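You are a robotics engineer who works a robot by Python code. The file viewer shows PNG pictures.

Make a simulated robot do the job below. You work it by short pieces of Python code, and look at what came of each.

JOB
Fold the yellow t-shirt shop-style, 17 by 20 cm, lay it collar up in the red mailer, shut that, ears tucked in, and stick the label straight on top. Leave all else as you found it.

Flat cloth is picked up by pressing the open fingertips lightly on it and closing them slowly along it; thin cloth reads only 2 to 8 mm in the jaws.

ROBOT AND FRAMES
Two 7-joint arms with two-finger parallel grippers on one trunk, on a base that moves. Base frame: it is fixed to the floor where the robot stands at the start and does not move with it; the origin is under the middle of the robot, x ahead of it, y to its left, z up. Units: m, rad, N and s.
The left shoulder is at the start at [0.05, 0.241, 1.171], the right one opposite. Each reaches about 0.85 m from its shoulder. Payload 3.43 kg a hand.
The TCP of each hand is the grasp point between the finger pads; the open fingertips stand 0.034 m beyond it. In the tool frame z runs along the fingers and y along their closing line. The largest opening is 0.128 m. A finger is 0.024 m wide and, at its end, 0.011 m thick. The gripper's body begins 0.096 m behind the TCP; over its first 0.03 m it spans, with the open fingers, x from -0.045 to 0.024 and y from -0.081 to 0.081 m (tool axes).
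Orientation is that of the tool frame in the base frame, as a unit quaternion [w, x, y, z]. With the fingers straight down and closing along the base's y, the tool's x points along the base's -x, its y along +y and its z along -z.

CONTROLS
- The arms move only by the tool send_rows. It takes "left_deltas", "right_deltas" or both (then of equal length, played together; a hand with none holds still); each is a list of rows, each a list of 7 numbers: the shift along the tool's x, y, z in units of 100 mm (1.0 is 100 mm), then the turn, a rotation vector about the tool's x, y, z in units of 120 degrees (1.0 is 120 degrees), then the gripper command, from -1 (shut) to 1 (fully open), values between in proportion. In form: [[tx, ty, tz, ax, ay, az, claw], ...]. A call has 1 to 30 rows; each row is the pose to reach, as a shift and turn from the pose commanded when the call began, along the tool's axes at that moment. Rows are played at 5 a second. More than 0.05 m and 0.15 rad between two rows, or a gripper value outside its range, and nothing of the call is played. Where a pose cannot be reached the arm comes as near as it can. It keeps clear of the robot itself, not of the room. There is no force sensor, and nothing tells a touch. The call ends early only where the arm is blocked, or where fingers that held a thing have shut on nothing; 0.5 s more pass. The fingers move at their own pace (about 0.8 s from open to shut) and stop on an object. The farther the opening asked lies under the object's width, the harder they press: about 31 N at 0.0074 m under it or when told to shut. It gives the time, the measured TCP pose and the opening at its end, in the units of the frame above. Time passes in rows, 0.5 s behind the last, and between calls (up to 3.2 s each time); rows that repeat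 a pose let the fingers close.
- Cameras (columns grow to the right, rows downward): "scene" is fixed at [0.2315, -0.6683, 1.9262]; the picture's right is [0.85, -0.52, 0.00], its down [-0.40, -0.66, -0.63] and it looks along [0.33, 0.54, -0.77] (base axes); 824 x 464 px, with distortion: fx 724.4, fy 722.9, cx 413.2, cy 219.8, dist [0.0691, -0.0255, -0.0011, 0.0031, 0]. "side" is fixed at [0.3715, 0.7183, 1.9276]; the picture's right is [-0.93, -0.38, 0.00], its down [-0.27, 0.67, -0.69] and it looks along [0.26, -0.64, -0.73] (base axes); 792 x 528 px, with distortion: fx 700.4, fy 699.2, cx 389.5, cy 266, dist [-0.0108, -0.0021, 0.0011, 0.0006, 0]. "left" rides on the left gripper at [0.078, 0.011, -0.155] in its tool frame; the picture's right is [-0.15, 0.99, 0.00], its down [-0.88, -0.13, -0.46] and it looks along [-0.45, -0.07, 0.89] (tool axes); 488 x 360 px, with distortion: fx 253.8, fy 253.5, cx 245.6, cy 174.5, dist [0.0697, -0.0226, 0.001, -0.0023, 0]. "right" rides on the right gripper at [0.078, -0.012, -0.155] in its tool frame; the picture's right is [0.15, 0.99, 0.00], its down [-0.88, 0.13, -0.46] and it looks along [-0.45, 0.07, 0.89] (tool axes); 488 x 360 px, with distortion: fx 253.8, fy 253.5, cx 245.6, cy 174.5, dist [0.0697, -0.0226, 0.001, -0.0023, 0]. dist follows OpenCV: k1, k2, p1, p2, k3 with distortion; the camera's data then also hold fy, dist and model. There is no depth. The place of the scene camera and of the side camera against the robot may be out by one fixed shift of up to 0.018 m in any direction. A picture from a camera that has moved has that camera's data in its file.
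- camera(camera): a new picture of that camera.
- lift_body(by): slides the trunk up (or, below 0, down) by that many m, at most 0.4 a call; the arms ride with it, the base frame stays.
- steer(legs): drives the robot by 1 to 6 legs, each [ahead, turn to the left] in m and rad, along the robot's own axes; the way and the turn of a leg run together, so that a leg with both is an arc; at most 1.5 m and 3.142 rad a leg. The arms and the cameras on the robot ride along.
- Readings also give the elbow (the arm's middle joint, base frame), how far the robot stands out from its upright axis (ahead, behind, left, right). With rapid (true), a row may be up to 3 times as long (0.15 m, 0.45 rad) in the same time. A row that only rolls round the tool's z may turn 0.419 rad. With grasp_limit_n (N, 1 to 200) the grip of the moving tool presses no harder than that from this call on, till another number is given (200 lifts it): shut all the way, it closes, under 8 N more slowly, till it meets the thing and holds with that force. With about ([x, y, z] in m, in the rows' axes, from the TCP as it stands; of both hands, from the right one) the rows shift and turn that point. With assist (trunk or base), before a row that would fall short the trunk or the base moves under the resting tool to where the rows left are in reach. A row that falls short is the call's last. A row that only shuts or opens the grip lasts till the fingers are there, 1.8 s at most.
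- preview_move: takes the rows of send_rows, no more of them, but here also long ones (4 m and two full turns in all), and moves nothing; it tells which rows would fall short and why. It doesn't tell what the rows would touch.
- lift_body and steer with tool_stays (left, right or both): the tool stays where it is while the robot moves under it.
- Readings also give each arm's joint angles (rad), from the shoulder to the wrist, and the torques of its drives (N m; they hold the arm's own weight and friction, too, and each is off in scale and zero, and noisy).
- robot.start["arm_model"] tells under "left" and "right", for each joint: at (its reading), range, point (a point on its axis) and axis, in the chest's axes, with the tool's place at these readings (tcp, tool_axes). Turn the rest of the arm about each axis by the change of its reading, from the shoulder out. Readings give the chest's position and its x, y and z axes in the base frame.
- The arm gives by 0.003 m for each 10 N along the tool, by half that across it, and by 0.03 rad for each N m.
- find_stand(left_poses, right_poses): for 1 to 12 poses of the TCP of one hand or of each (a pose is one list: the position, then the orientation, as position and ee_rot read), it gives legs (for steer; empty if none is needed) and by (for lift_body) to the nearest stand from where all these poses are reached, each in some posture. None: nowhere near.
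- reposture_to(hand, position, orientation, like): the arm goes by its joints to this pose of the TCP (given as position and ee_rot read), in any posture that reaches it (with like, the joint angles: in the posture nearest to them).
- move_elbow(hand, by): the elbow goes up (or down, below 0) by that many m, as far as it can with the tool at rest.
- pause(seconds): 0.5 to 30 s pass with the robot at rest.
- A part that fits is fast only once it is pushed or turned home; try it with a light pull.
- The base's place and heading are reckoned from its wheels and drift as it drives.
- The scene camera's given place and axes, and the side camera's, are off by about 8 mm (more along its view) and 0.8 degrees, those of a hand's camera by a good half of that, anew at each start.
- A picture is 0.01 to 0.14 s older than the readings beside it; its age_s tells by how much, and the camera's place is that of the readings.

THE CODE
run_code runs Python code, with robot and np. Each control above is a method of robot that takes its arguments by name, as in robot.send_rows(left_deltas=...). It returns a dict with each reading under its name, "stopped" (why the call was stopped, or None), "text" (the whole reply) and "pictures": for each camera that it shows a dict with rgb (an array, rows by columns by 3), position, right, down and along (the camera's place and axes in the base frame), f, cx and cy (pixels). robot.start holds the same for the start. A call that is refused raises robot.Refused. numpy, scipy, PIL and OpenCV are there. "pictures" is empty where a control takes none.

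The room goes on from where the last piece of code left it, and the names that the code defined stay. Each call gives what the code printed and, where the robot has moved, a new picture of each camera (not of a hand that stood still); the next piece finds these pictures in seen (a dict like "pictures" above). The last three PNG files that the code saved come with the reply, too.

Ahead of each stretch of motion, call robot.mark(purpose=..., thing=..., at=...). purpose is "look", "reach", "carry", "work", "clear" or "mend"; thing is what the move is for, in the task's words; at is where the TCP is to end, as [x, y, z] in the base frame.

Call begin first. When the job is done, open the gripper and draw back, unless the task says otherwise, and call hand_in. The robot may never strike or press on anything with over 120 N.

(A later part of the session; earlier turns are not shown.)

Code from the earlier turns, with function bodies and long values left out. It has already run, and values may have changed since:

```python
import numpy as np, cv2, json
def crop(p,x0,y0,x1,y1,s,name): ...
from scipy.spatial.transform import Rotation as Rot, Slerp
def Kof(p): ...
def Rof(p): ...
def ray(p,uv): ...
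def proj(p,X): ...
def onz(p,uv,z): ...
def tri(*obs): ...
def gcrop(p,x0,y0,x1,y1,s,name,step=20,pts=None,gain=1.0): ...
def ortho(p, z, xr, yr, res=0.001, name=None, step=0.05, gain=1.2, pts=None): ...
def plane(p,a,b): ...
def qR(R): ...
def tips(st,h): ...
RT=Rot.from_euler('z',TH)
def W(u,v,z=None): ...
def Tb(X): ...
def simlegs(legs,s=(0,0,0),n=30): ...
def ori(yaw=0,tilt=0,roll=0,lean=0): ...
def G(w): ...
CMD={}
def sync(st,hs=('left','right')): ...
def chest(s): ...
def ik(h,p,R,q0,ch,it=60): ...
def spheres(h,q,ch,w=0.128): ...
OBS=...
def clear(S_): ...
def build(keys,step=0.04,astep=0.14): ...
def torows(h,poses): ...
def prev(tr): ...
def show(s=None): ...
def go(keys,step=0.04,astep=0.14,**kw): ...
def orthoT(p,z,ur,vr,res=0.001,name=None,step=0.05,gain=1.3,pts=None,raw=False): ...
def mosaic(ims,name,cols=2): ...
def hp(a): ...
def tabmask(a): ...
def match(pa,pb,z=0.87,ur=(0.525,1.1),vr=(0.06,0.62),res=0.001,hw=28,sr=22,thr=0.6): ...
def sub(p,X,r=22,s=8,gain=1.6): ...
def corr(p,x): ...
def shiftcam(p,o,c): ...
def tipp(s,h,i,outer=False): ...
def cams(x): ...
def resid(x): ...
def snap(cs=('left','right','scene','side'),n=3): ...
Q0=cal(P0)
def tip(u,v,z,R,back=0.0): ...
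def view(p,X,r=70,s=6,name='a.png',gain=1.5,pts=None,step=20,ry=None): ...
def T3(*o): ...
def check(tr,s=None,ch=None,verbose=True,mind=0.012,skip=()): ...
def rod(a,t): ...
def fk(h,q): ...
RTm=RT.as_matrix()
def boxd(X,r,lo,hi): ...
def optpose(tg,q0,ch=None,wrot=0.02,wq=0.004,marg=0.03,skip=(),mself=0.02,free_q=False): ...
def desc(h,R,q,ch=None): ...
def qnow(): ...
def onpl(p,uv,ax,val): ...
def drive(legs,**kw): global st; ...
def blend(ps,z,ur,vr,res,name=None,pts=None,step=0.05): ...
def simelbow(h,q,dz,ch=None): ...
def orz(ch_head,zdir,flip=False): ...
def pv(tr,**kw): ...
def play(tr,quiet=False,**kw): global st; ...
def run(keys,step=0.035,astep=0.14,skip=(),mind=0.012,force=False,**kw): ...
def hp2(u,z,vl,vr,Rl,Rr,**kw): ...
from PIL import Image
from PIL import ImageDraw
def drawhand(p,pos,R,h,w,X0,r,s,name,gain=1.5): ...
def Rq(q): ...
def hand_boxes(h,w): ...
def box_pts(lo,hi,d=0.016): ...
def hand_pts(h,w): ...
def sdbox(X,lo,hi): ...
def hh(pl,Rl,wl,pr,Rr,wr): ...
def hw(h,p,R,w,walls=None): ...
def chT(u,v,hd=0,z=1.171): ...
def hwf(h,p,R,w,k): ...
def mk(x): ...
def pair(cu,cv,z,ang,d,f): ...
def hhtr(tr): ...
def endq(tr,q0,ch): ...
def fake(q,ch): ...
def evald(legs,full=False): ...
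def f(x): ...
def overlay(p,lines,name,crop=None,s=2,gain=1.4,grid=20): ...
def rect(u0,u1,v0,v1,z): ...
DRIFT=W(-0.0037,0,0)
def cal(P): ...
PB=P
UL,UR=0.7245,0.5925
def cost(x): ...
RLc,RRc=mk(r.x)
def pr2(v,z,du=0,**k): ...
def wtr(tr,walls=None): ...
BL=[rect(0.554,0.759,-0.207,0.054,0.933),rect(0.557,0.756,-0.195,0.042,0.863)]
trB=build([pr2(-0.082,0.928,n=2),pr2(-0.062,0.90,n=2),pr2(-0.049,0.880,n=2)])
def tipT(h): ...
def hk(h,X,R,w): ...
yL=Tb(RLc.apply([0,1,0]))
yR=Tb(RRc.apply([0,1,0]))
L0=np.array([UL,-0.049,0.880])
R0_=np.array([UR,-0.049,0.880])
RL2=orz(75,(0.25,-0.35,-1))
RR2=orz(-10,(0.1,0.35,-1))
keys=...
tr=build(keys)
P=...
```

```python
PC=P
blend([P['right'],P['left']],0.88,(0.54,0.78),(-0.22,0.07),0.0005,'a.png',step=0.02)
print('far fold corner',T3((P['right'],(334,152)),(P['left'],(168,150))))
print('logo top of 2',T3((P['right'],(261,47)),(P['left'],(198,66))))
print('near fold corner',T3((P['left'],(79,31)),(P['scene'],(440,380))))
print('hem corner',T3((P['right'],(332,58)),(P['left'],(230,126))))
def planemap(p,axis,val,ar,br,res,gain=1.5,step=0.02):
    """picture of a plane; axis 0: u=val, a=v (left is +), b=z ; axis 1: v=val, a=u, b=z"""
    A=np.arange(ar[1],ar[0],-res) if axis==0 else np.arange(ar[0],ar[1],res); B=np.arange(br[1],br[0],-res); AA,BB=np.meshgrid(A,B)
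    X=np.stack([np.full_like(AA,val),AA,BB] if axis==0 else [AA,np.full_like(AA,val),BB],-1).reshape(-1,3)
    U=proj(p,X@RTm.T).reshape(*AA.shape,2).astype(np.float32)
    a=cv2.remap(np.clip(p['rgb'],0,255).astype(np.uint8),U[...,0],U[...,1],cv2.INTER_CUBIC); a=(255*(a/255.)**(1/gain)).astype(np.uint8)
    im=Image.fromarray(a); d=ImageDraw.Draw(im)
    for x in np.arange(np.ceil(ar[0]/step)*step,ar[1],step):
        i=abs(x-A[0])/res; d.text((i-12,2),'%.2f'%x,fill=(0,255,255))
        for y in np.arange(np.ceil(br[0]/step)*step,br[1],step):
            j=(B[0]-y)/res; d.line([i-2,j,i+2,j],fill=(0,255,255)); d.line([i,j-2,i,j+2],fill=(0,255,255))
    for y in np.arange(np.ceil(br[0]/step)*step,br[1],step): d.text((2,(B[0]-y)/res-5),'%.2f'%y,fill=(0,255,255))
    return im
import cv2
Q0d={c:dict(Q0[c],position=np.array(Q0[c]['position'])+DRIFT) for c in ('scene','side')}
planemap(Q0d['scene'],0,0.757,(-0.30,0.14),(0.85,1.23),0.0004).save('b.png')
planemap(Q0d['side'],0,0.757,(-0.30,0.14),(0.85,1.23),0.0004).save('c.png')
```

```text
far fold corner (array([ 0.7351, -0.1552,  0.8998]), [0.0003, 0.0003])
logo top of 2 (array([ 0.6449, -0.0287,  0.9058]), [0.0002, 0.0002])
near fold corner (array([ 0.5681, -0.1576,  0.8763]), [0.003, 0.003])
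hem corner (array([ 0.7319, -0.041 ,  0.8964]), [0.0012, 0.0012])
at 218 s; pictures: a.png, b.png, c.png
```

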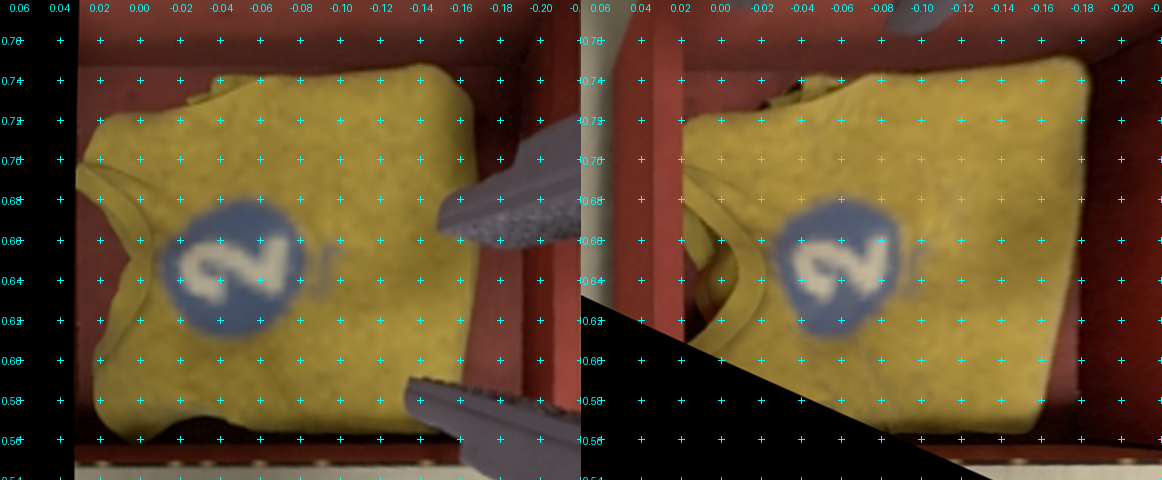

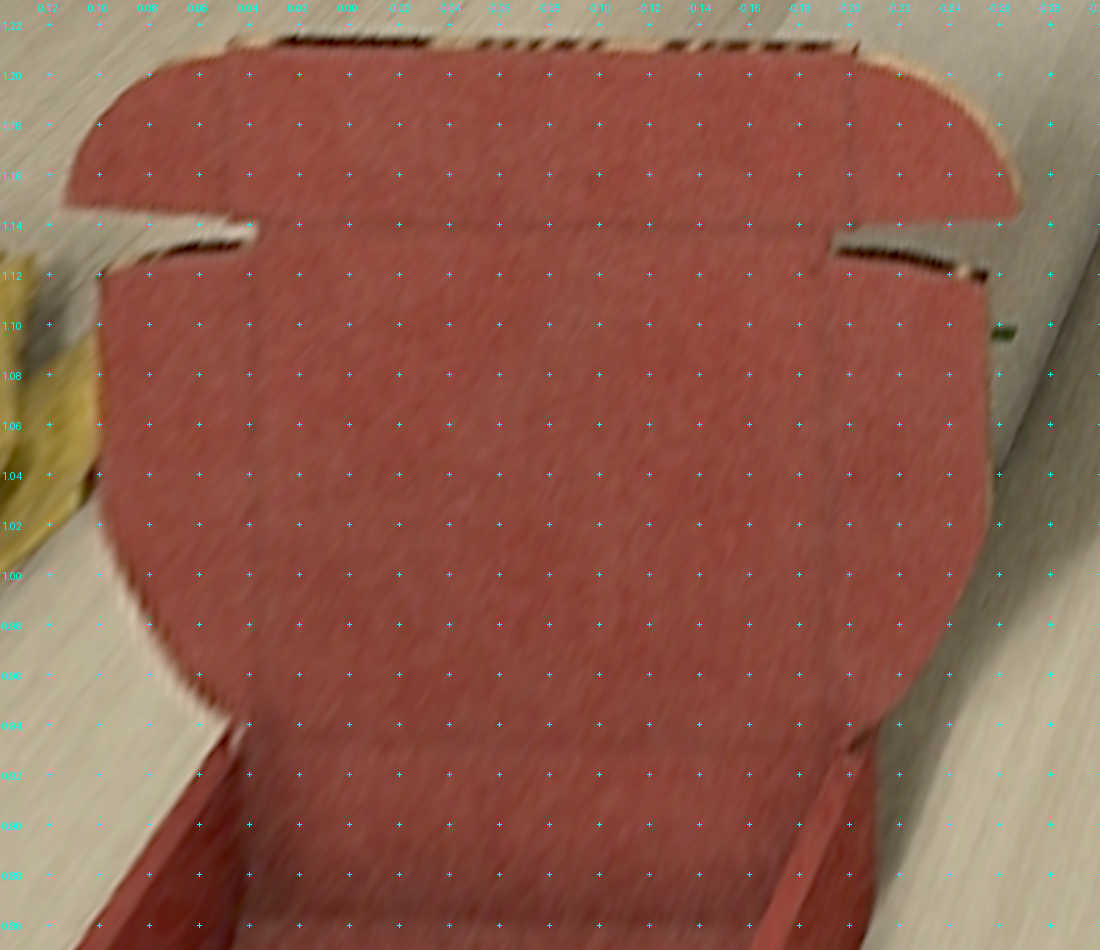

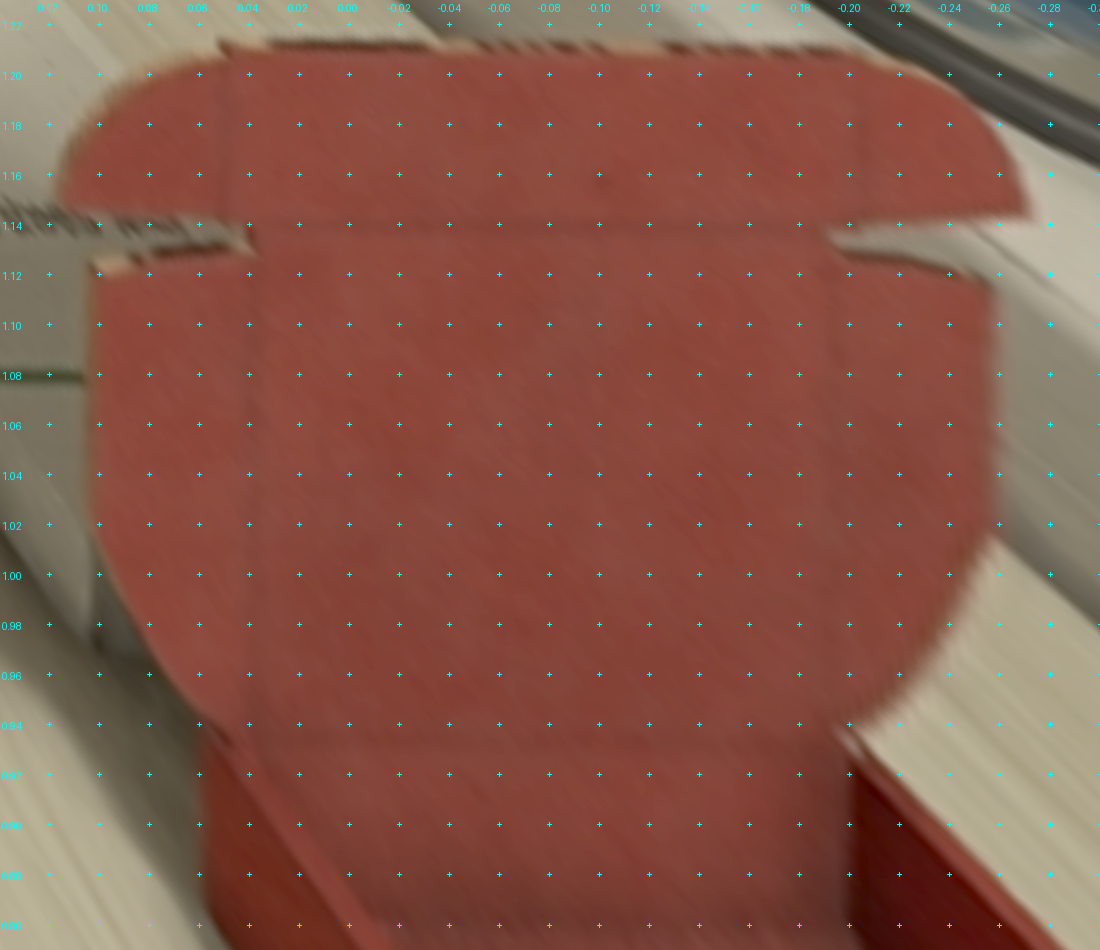

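```python
BX=dict(u=0.7575,v=-0.077,z=0.933,yaw=0.0,L=0.206,F=0.071,hw=0.114,he=0.126)
WING=[(0.004,0),(0.012,0.014),(0.027,0.032),(0.047,0.047),(0.082,0.065),(0.186,0.066),(0.194,0.03),(0.197,0)]
EAR=[(0.002,0),(0.006,0.067),(0.025,0.062),(0.043,0.052),(0.056,0.038),(0.066,0.018),(0.070,0)]
def mailer(al=0,bl=0,br=0,ga=0,el=0,er=0,B=None):
    B=B or BX; al,bl,br,ga,el,er=np.radians([al,bl,br,ga,el,er]); c,s_=np.cos(B['yaw']),np.sin(B['yaw'])
    U=np.array([c,s_,0]);V=np.array([-s_,c,0]);Z=np.array([0,0,1.]); O=np.array([B['u'],B['v'],B['z']])
    s=Z*np.cos(al)-U*np.sin(al); m=-U*np.cos(al)-Z*np.sin(al); a=s*np.cos(ga)+m*np.sin(ga); n=m*np.cos(ga)-s*np.sin(ga); H=O+B['L']*s
    o={'lid':[O+B['hw']*V,H+B['hw']*V,H-B['hw']*V,O-B['hw']*V],'flap':[H+B['he']*V,H+B['he']*V+B['F']*a,H-B['he']*V+B['F']*a,H-B['he']*V]}
    for k,sg,b,e in (('l',1,bl,el),('r',-1,br,er)):
        o['w'+k]=[O+sg*B['hw']*V+x*s+d*(sg*V*np.cos(b)+m*np.sin(b)) for x,d in WING]
        o['e'+k]=[H+sg*B['he']*V+x*a+d*(sg*V*np.cos(e)+n*np.sin(e)) for x,d in EAR]
    return {k:np.array(v+v[:1]) for k,v in o.items()}
def panel_pts(Pg,d=0.004):
    c=Pg[:-1].mean(0); E=np.vstack([np.linspace(a,b,max(2,int(np.linalg.norm(b-a)/d))) for a,b in zip(Pg[:-1],Pg[1:])])
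    return np.vstack([c+(E-c)*t for t in (1,.88,.75,.6,.45,.3,.15)])
def hp(h,p,R,w,M,keys=None):
    o={}
    for k in (keys or M):
        Y=R.inv().apply(panel_pts(M[k])@RTm.T-p); d={n:sdbox(Y,lo,hi).min() for n,(lo,hi) in hand_boxes(h,w).items()}; n=min(d,key=d.get); o[k]=(round(float(d[n])-0.0015,4),n)
    return o
def RfromT(x,y,z): return RT*Rot.from_matrix(np.c_[x,y,z])
def wingpose(h,b,d=0.030,z=1.052,phi=50,off=0.0,w=0.008,bh=None):
    sg=1 if h=='left' else -1; b=np.radians(b); bh=b if bh is None else np.radians(bh); ph=np.radians(phi); Z=np.array([0,0,1.])
    e=np.array([-np.sin(b),sg*np.cos(b),0]); eh=np.array([-np.sin(bh),sg*np.cos(bh),0]); nin=np.array([-np.cos(bh),-sg*np.sin(bh),0])
    zt=-(np.cos(ph)*eh+np.sin(ph)*Z); xt=-np.sin(ph)*eh+np.cos(ph)*Z; R=RfromT(xt,np.cross(zt,xt),zt)
    X=np.array([BX['u'],BX['v']+sg*BX['hw'],z])+d*e+off*nin
    return (tip(*X,R),R,w)
def both(f,*a,n=1,**k): return {'left':f('left',*a,**k),'right':f('right',*a,**k),'n':n}
keys1=[both(wingpose,0,d=0.085,z=1.085,phi=58,off=0.055,w=0.04),both(wingpose,0,d=0.092,z=1.095,phi=50,off=0.004,w=0.04,n=2),both(wingpose,0,d=0.078,z=1.09,w=0.036)]
keys2=[both(wingpose,0,w=0.03,n=3),both(wingpose,0,w=0.008,n=2)]
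keys3=[both(wingpose,b) for b in np.linspace(0,96,15)[1:]]
OBS['box']=((0.55,-0.21,0.86),(0.76,0.055,0.945)); OBS['cooler']=((0.70,-0.9,0.5),(1.1,-0.47,1.02)); OBS['bottle']=((0.76,-0.8,1.0),(1.05,-0.50,1.5))
tr=build(keys1+keys2+keys3,0.035,0.14); check(tr,skip=('lid',)); print(hhtr(tr))
n1=len(build(keys1+keys2)['left']); M0=mailer()
for h in tr:
    print(h,[min(hp(h,*x,M0).values()) for x in tr[h][:n1]])
    print(h,[min(hp(h,*x,M0,['lid','flap','el','er']).values()) for x in tr[h][n1:]])
print(pv(tr))
overlay(P['scene'],list(M0.values()),'a.png',(440,80,660,380),4); overlay(P['left'],list(M0.values()),'b.png',None,2)
print(T3((Q0d['side'],(433,95)),(PB['left'],(165,255))))
```

```text
left n 36 ikerr 0.0001 {} q [ 2.57  0.27 -2.4   2.   -1.58  0.85  1.69] elbowT [0.409 0.227 1.415]
right n 36 ikerr 0.0000 {'bottle': (-0.004, 15)} q [ 2.03  0.52 -1.77  1.98 -1.9   1.44  1.6 ] elbowT [ 0.488 -0.461  1.288]
arm-arm (0.019, 35) NOT OK
(np.float64(0.057), 35)
left [(0.0457, 'block'), (0.0428, 'block'), (0.0382, 'block'), (0.0323, 'block'), (0.0294, 'block'), (0.0204, 'body'), (0.0108, 'body'), (0.0092, 'body'), (0.017, 'body'), (0.0221, 'g-'), (0.022, 'g-'), (0.0237, 'g-'), (0.0228, 'g-'), (0.0242, 'f-'), (0.0115, 'f-'), (0.0218, 'f-'), (0.0168, 'f-'), (0.0155, 'f-'), (0.0145, 'f-'), (0.0135, 'f-'), (0.008, 'f-'), (0.0025, 'f-')]
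left [(0.0082, 'g-'), (0.0095, 'g-'), (0.0132, 'g-'), (0.0197, 'f+'), (0.0197, 'f+'), (0.0197, 'f-'), (0.0197, 'f+'), (0.0197, 'f+'), (0.0197, 'f+'), (0.0197, 'f+'), (0.0197, 'f+'), (0.0197, 'f+'), (0.0196, 'f+'), (0.0179, 'f+')]
right [(0.0805, 'body'), (0.073, 'body'), (0.0658, 'body'), (0.0586, 'body'), (0.0513, 'body'), (0.044, 'body'), (0.0367, 'body'), (0.0309, 'body'), (0.0295, 'body'), (0.0333, 'body'), (0.0364, 'g+'), (0.0301, 'g+'), (0.0263, 'g+'), (0.0242, 'f+'), (0.0115, 'f+'), (0.0218, 'f+'), (0.0168, 'f-'), (0.0155, 'f-'), (0.0145, 'f+'), (0.0135, 'f+'), (0.008, 'f+'), (0.0025, 'f+')]
right [(0.0082, 'g+'), (0.0095, 'g+'), (0.0132, 'g+'), (0.0197, 'f+'), (0.0197, 'f-'), (0.0197, 'f-'), (0.0197, 'f-'), (0.0197, 'f-'), (0.0197, 'f-'), (0.0197, 'f-'), (0.0197, 'f-'), (0.0197, 'f-'), (0.0196, 'f-'), (0.0179, 'f-')]
PREVIEW: left hand would fall short: row 28, 29, 30 (row 28: joint 7 at its end (1 is at the shoulder); short by 0.006 m and 2.478 rad; another posture of the arm reaches the last pose; with assist the robot looks for a place from which the rows are in reach)
False
(array([ 0.887 , -0.5183,  1.0217]), [0.0083, 0.0083])
at 218 s; pictures: scene, side, a.png, b.png
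```

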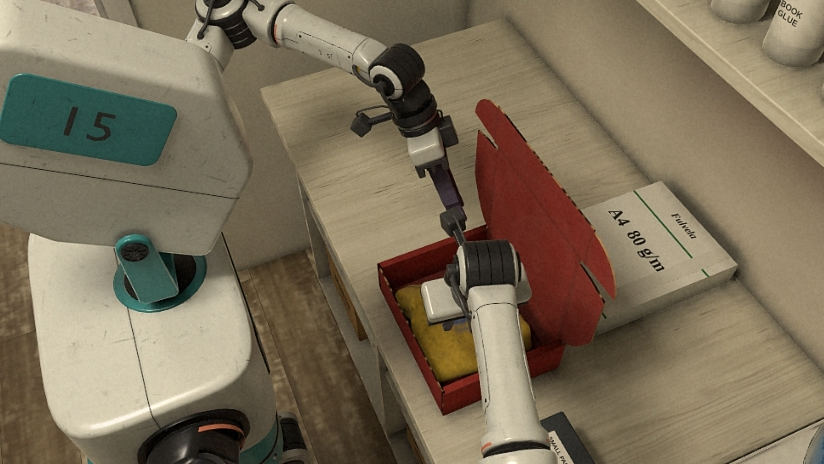

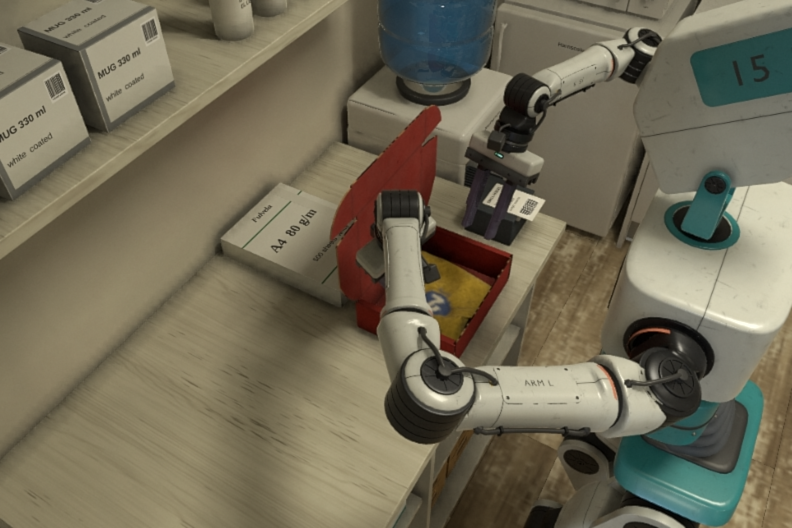

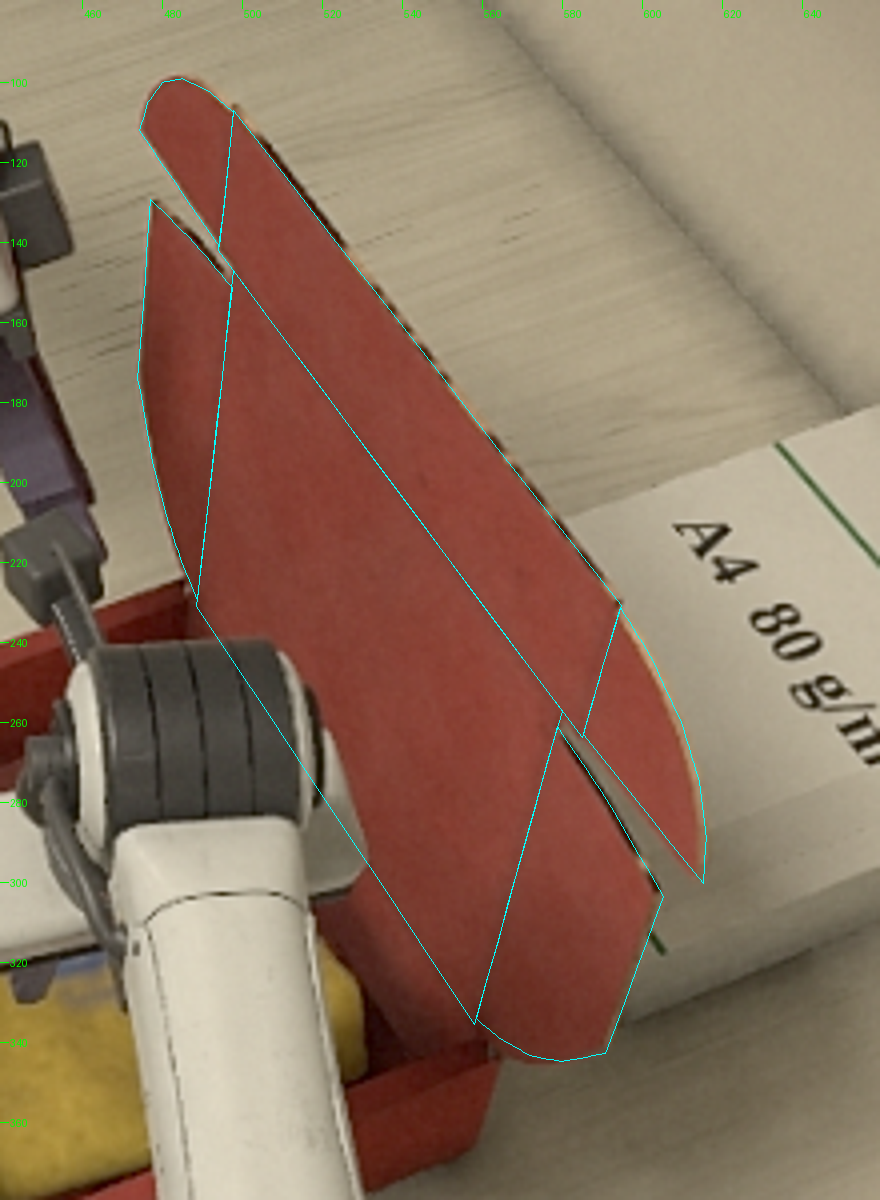

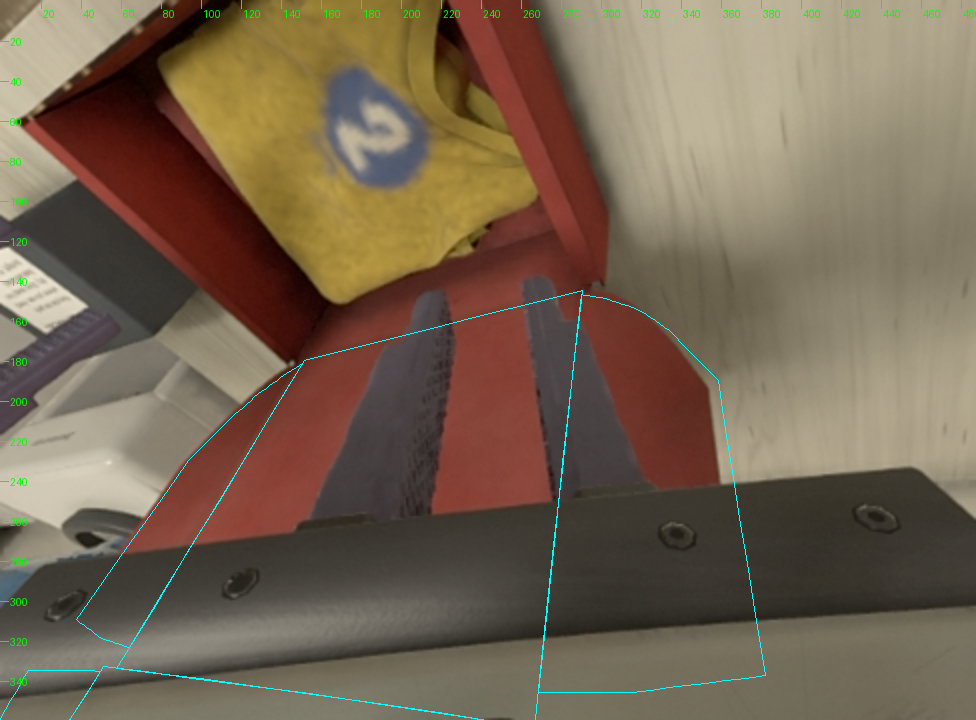

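```python
gcrop(PB['left'],40,40,240,280,4,'a.png',gain=1.5); gcrop(Q0d['side'],330,0,560,250,4,'b.png',gain=1.3)
print(T3((Q0d['side'],(461,145)),(PB['left'],(95,241))))
for z in (1.0,1.03,1.06): print(z,[Tb(onz(Q0d['side'],uv,z)).round(3) for uv in ((433,86),(461,142),(349,98),(514,76))])
```

```text
(array([ 0.6599, -0.1988,  1.1546]), [0.0196, 0.0196])
1.0 [array([ 0.926, -0.578,  1.   ]), array([ 0.768, -0.406,  1.   ]), array([ 1.077, -0.434,  1.   ]), array([ 0.772, -0.715,  1.   ])]
1.03 [array([ 0.905, -0.534,  1.03 ]), array([ 0.752, -0.368,  1.03 ]), array([ 1.05 , -0.396,  1.03 ]), array([ 0.756, -0.667,  1.03 ])]
1.06 [array([ 0.884, -0.491,  1.06 ]), array([ 0.736, -0.331,  1.06 ]), array([ 1.024, -0.357,  1.06 ]), array([ 0.74 , -0.619,  1.06 ])]
at 218 s; pictures: a.png, b.png
```

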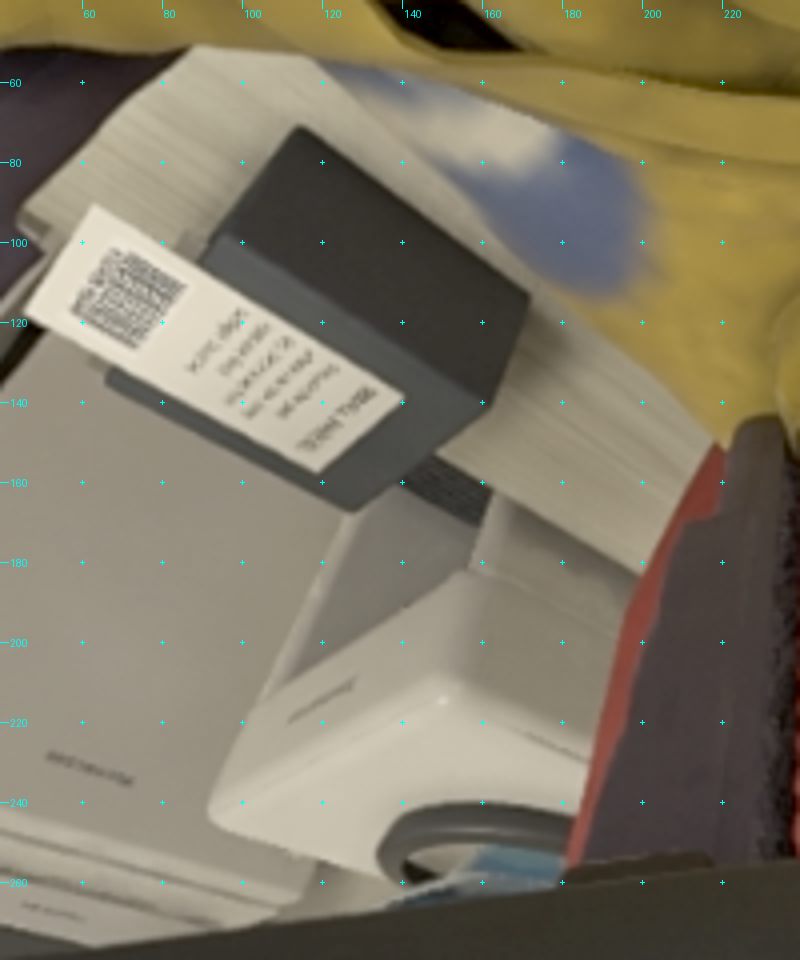

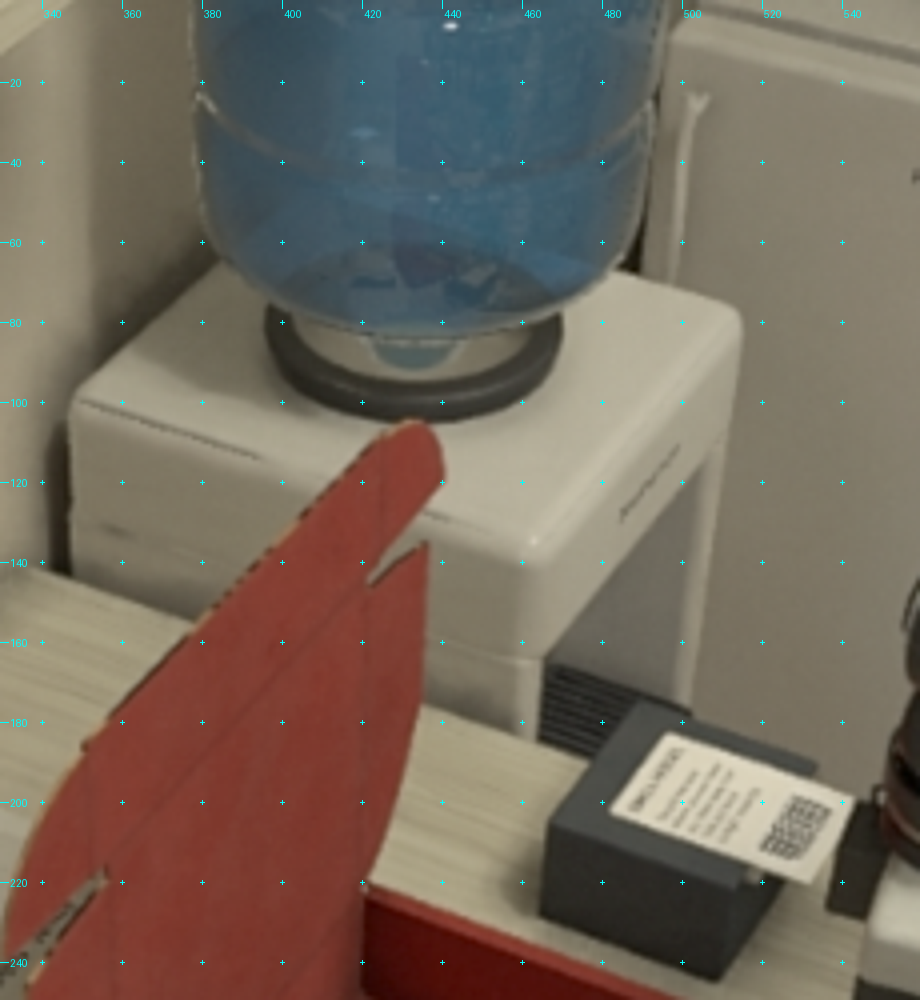

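```python
print('cooler near',T3((Q0d['side'],(463,136)),(PB['left'],(150,213)))); print('cooler far',T3((Q0d['side'],(514,78)),(PB['left'],(92,243))))
LAB=[]
for a,b in (((496.3,182.4),(119,157.7)),((482,202.3),(141,138.2)),((532.3,220.3),(62.5,90.3)),((544.8,199.8),(45.8,117.3))):
    r=T3((Q0d['side'],a),(PB['left'],b)); print('label',r); LAB.append(r[0])
LAB=np.array(LAB); print(np.linalg.norm(LAB-np.roll(LAB,1,0),axis=1))
for a,b in (((466.3,204.5),(161.5,141)),((489,174.5),(128,167.5)),((464.5,228),(172,113)),((508.5,244.5),(114,70.7)),((514,221),(93.5,98.5))):
    print('disp',T3((Q0d['side'],a),(PB['left'],b)))
print([Tb(onz(Q0d['side'],(432,82),z)).round(3) for z in (0.93,0.95,0.97)])
```

```text
cooler near (array([ 0.7865, -0.4592,  0.9763]), [0.0005, 0.0005])
cooler far (array([ 0.7855, -0.7506,  0.9723]), [0.0017, 0.0017])
label (array([ 0.6685, -0.3826,  0.9442]), [0.0016, 0.0016])
label (array([ 0.6687, -0.3103,  0.9418]), [0.0015, 0.0015])
label (array([ 0.5577, -0.324 ,  0.9299]), [0.0023, 0.0023])
label (array([ 0.5582, -0.3944,  0.9331]), [0.0023, 0.0023])
[0.1115 0.0723 0.1125 0.0705]
disp (array([ 0.6636, -0.2102,  1.014 ]), [0.0011, 0.0011])
disp (array([ 0.6945, -0.4039,  0.94  ]), [0.0007, 0.0007])
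disp (array([ 0.7029, -0.3142,  0.8462]), [0.0011, 0.0011])
disp (array([ 0.5923, -0.301 ,  0.8608]), [0.0021, 0.0021])
disp (array([ 0.5903, -0.3039,  0.9296]), [0.0025, 0.0025])
[array([ 0.987, -0.695,  0.93 ]), array([ 0.972, -0.666,  0.95 ]), array([ 0.958, -0.636,  0.97 ])]
at 218 s; pictures: none, as the robot has not moved
```

```python
OBS['cooler']=((0.775,-0.77,0.5),(1.1,-0.445,0.985)); OBS['bottle']=((0.82,-0.74,1.0),(1.07,-0.485,1.5)); OBS['disp']=((0.55,-0.41,0.86),(0.70,-0.295,0.948))
keys1=[both(wingpose,0,d=0.085,z=1.085,phi=58,off=0.06,w=0.04),both(wingpose,0,d=0.094,z=1.095,phi=50,off=0.012,w=0.04,n=2),both(wingpose,0,d=0.082,z=1.093,w=0.04),both(wingpose,0,d=0.060,z=1.078,w=0.036)]
tr=build(keys1,0.035,0.14); check(tr,skip=('lid',)); print(hhtr(tr))
for h in tr: print(h,min(min(hp(h,*x,M0).values()) for x in tr[h]))
if pv(tr):
    robot.mark(purpose='reach',thing='red mailer',at=[float(x) for x in wingpose('right',0)[0]])
    play(tr)
    P=snap(['scene','side','right','left'],3)
    overlay(P['right'],list(M0.values())+BL[:1],'a.png',None,2); overlay(P['left'],list(M0.values())+BL[:1],'b.png',None,2)
```

```text
left n 18 ikerr 0.0000 {} q [ 1.93  0.7  -1.86  1.04 -0.64  1.45 -1.27] elbowT [0.467 0.342 1.252]
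right n 18 ikerr 0.0000 {'bottle': (0.025, 16)} q [ 1.73  0.71 -1.45  1.08 -0.93  1.53 -1.12] elbowT [ 0.48  -0.512  1.211]
arm-arm (0.131, 0) OK
(np.float64(0.159), 0)
left (0.0105, 'body')
right (0.0134, 'f+')
left T [0.7568 0.1185 1.1041] err [-0.0007 -0.0004  0.0001] rot 0.005 w 0.0358 elbowT [0.467 0.342 1.251] q [ 1.93  0.7  -1.86  1.04 -0.64  1.45 -1.27]
right T [ 0.757  -0.2738  1.1043] err [-0.0005 -0.001   0.0003] rot 0.002 w 0.0358 elbowT [ 0.479 -0.513  1.211] q [ 1.73  0.71 -1.46  1.08 -0.93  1.53 -1.12]
t 223.2 chestT [ 0.183 -0.085  1.169] stopped None
at 223 s; pictures: scene, right, left, side, a.png, b.png
```

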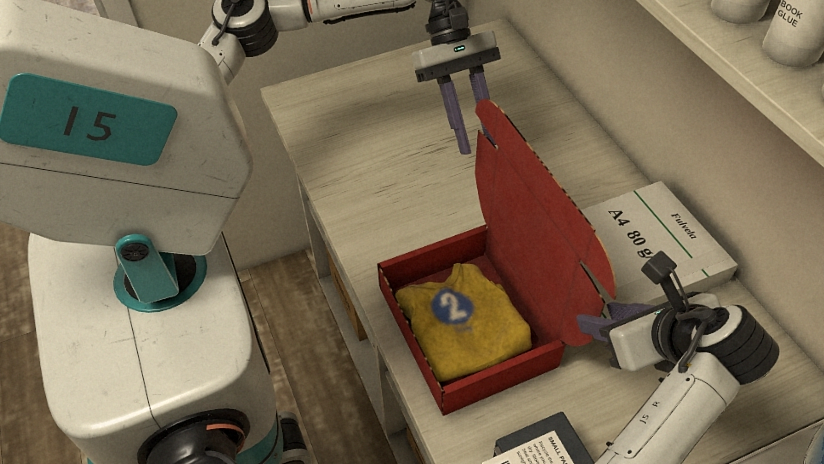

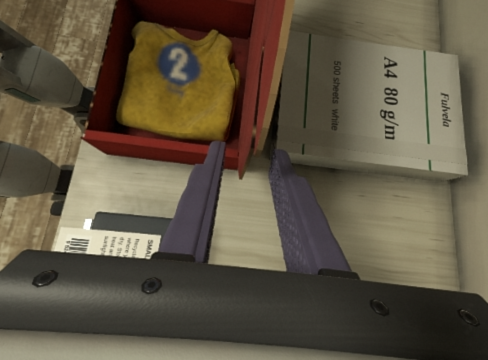

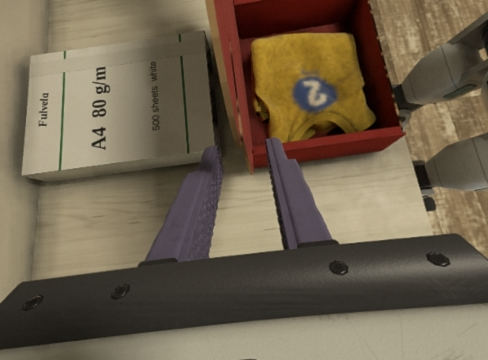

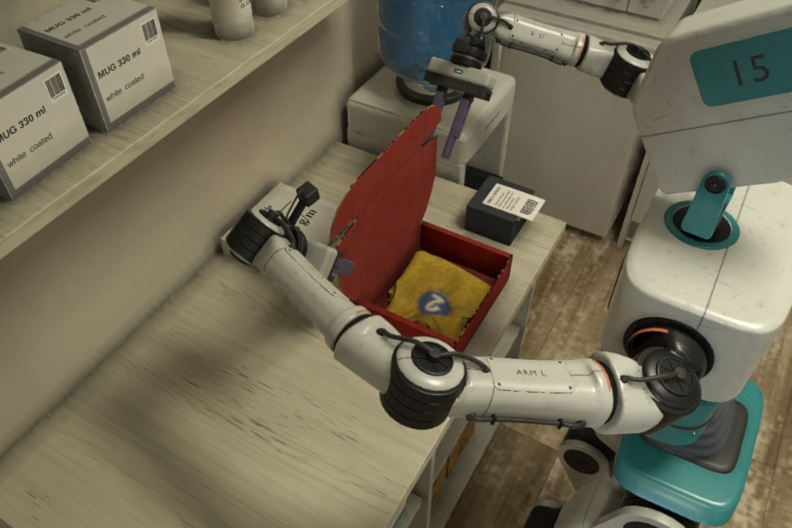

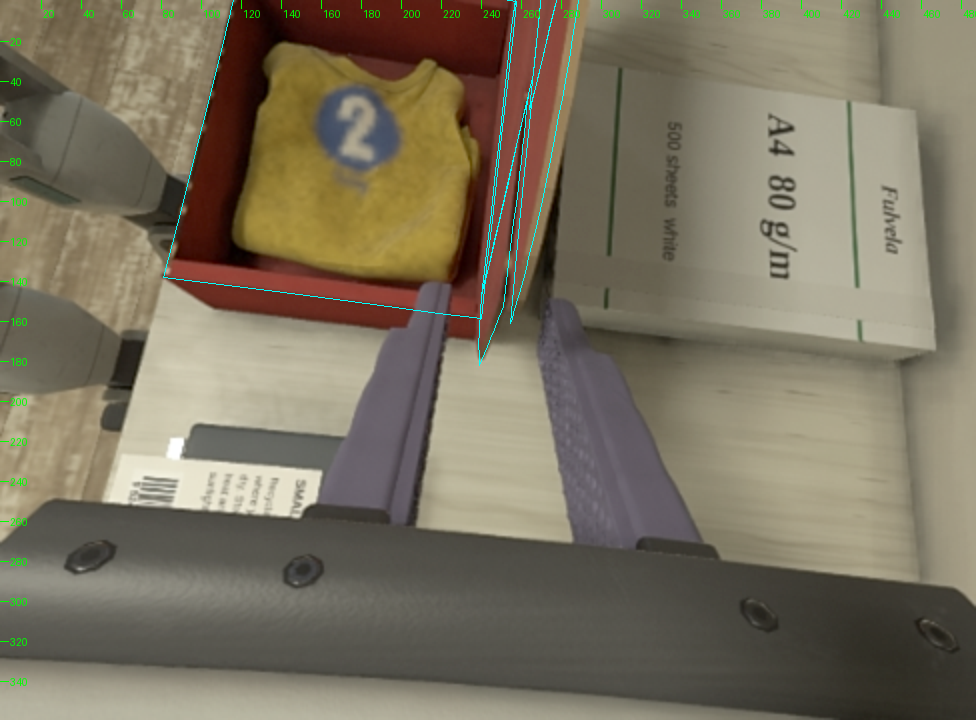

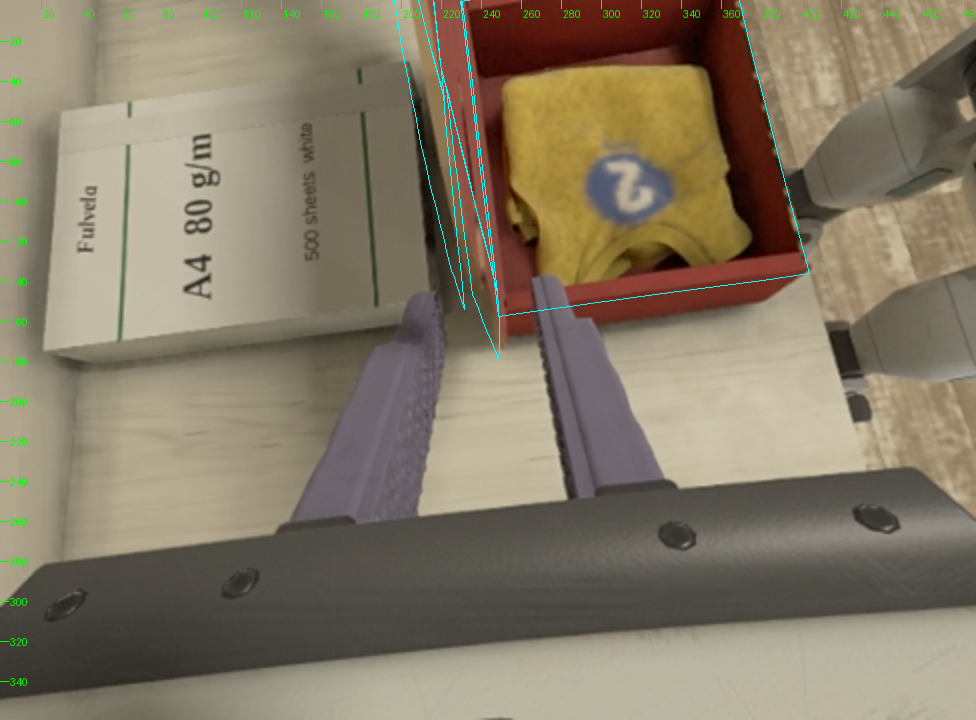

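```python
PW=P
keys2=[both(wingpose,0,w=0.022,n=2),both(wingpose,0,w=0.008,d=0.029,n=1)]
keys3=[both(wingpose,b) for b in np.linspace(0,96,15)[1:]]
tr=build(keys2+keys3,0.035,0.14); check(tr,skip=('lid',))
if pv(tr):
    robot.mark(purpose='work',thing='red mailer',at=[float(x) for x in wingpose('right',96)[0]])
    play(tr)
    P=snap(['scene','side','right','left'],3); M1=mailer(0,96,96)
    overlay(P['right'],list(M1.values())+BL[:1],'a.png',None,2); overlay(P['left'],list(M1.values())+BL[:1],'b.png',None,2); overlay(P['scene'],list(M1.values())+BL[:1],'c.png',(360,80,660,430),3)
```

```text
left n 17 ikerr 0.0001 {} q [ 2.57  0.26 -2.41  2.   -1.58  0.84  1.69] elbowT [0.408 0.225 1.416]
right n 17 ikerr 0.0000 {} q [ 2.03  0.52 -1.77  1.98 -1.9   1.44  1.6 ] elbowT [ 0.487 -0.461  1.289]
arm-arm (0.019, 16) OK
left T [0.7042 0.0316 1.0777] err [-0.0017  0.     -0.0003] rot 0.003 w 0.008 elbowT [0.444 0.275 1.363] q [ 2.35  0.45 -2.14  2.01 -1.74  1.12  1.66]
right T [ 0.7051 -0.1866  1.0781] err [-0.0008 -0.001   0.0001] rot 0.005 w 0.008 elbowT [ 0.488 -0.463  1.287] q [ 2.02  0.52 -1.76  1.98 -1.9   1.44  1.6 ]
t 227.5 chestT [ 0.183 -0.085  1.17 ] stopped None
at 227 s; pictures: scene, right, left, side, a.png, b.png, c.png
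```

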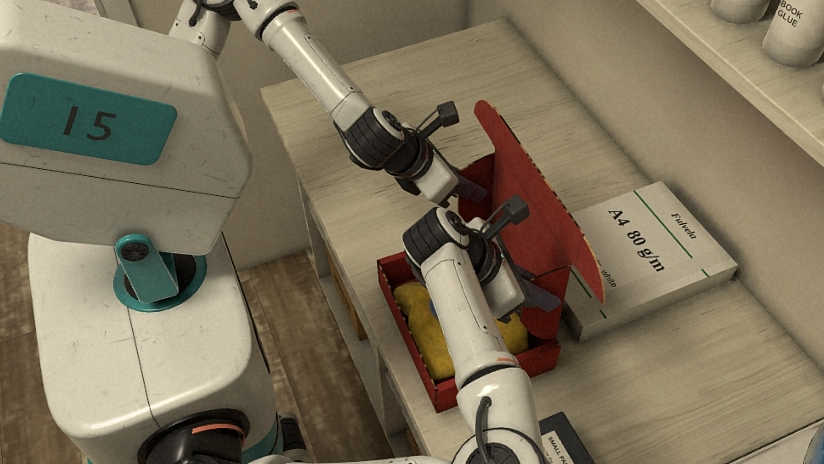

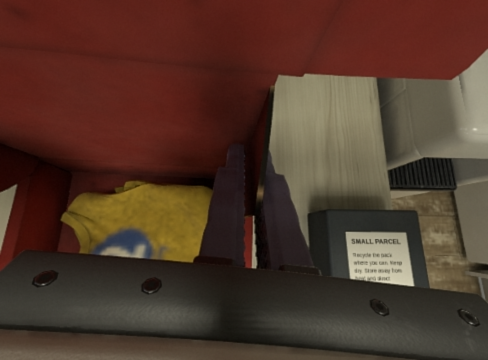

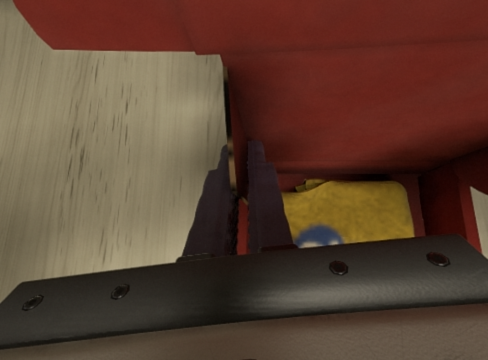

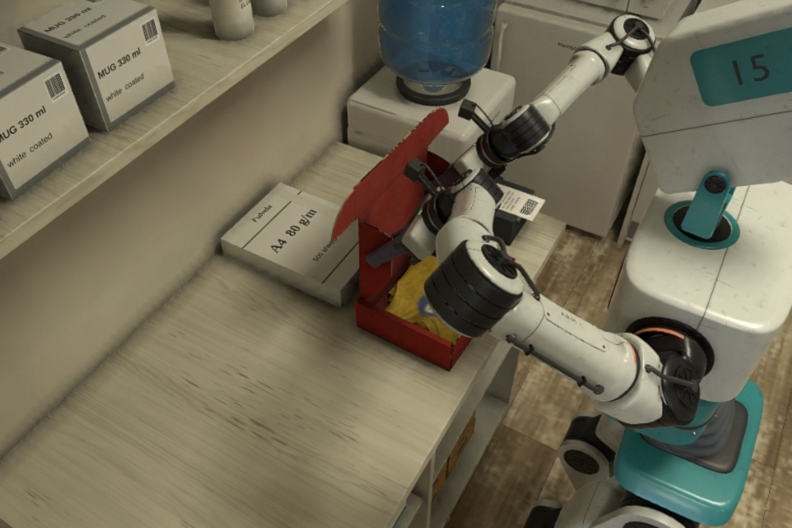

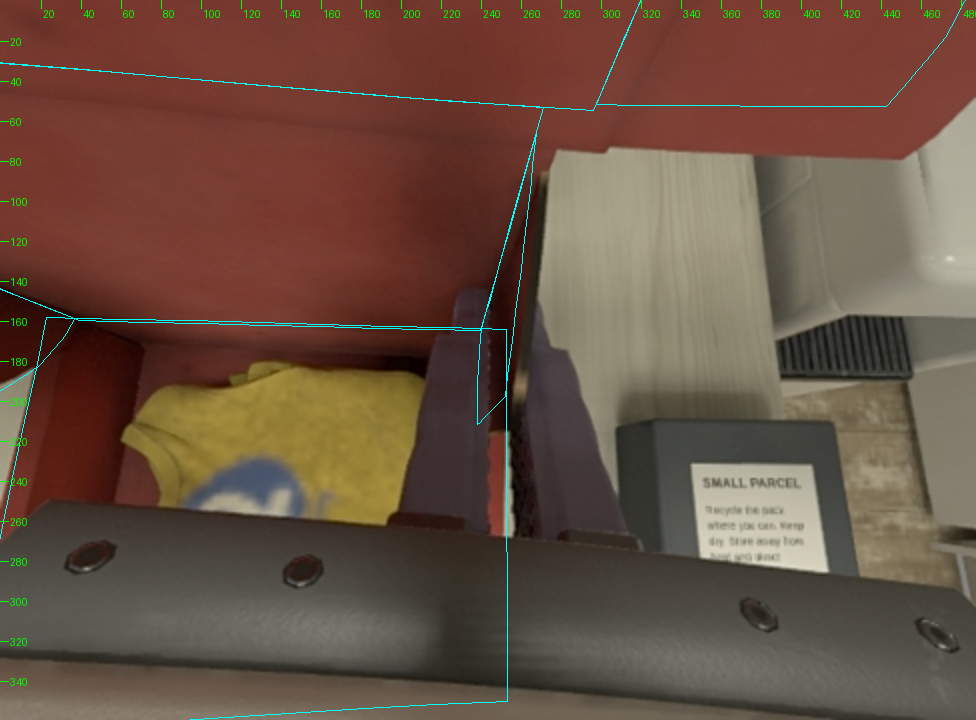

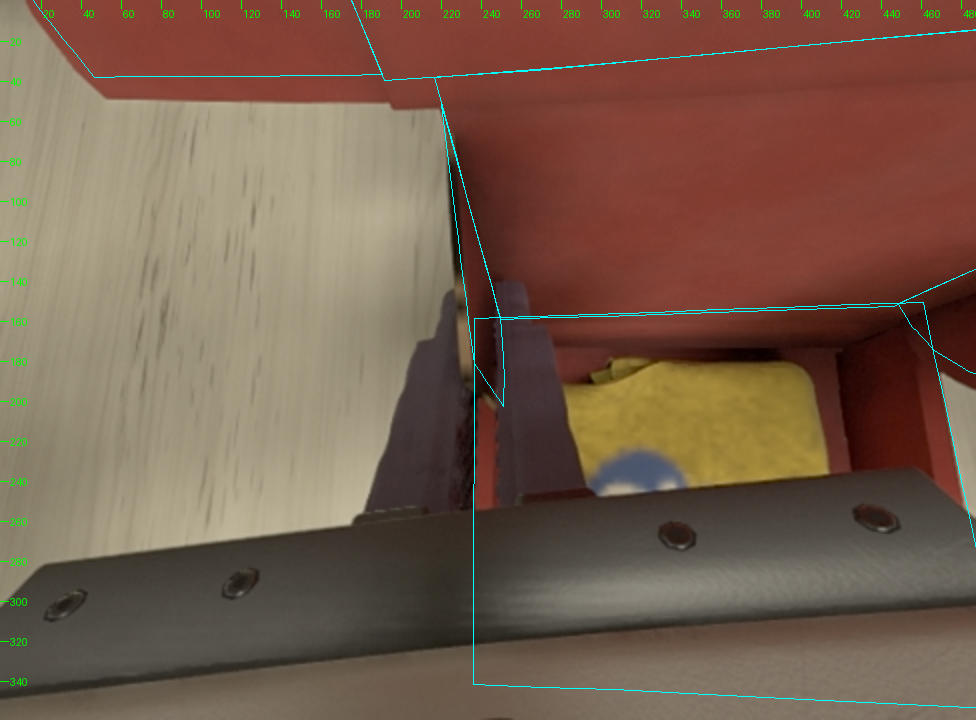

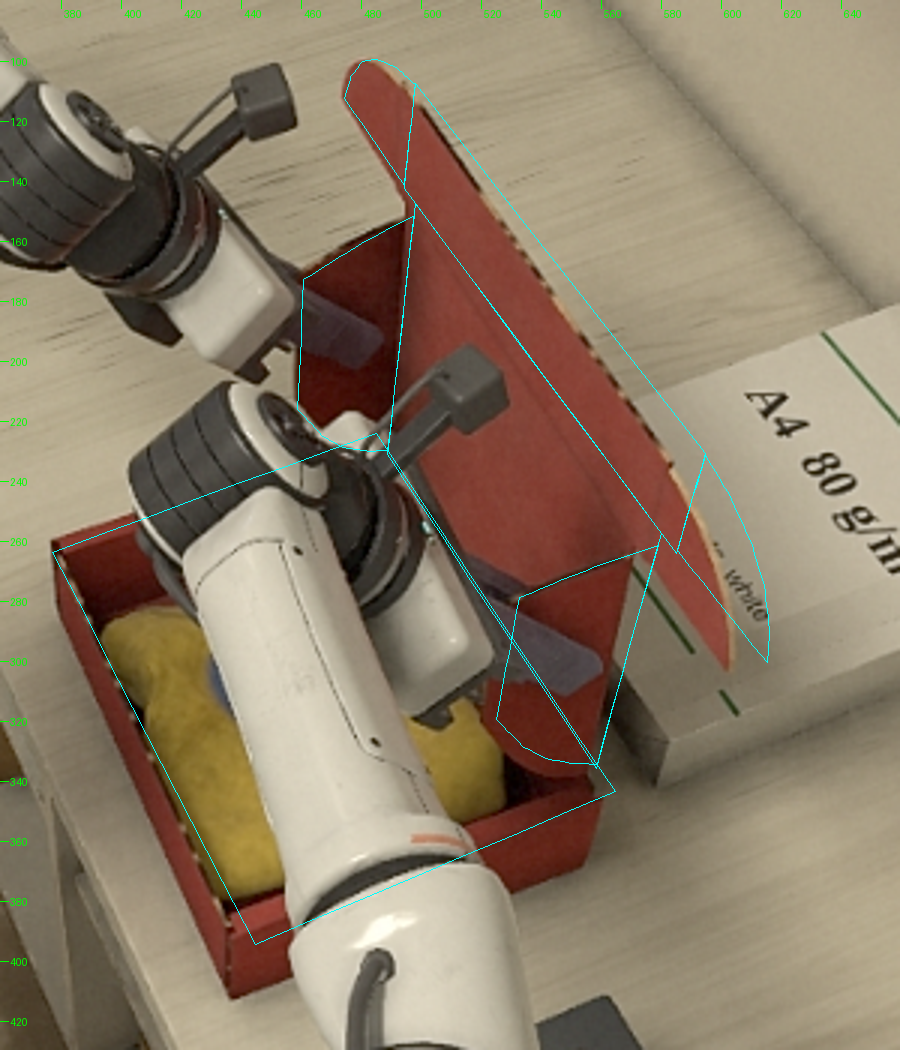

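```python
PW1=P
tr=build([both(wingpose,92,w=0.07,d=0.036,z=1.058,off=-0.008,n=4)]); check(tr,skip=('lid',)); print(hhtr(tr))
robot.mark(purpose='clear',thing='red mailer',at=[float(x) for x in tr['right'][-1][0]])
play(tr)
P=snap(['scene','side','right','left'],3); M1=mailer(2,90,90)
overlay(P['right'],list(M1.values())+BL[:1],'a.png',None,2); overlay(P['left'],list(M1.values())+BL[:1],'b.png',None,2); overlay(P['scene'],list(M1.values())+BL[:1],'c.png',(360,80,660,430),3)
```

```text
left n 4 ikerr 0.0001 {} q [ 2.37  0.53 -2.14  2.05 -1.75  1.09  1.57] elbowT [0.432 0.298 1.361]
right n 4 ikerr 0.0001 {} q [ 2.03  0.6  -1.75  2.04 -1.9   1.41  1.52] elbowT [ 0.476 -0.483  1.285]
arm-arm (0.028, 0) OK
(np.float64(0.067), 0)
left T [0.6988 0.0432 1.0836] err [-0.0006  0.0002 -0.0004] rot 0.005 w 0.0696 elbowT [0.433 0.3   1.36 ] q [ 2.37  0.53 -2.14  2.06 -1.75  1.09  1.58]
right T [ 0.6988 -0.1974  1.0838] err [-0.0006 -0.0004 -0.0002] rot 0.006 w 0.07 elbowT [ 0.477 -0.483  1.285] q [ 2.03  0.6  -1.75  2.04 -1.89  1.41  1.52]
t 228.6 chestT [ 0.183 -0.085  1.17 ] stopped None
at 229 s; pictures: scene, right, left, side, a.png, b.png, c.png
```

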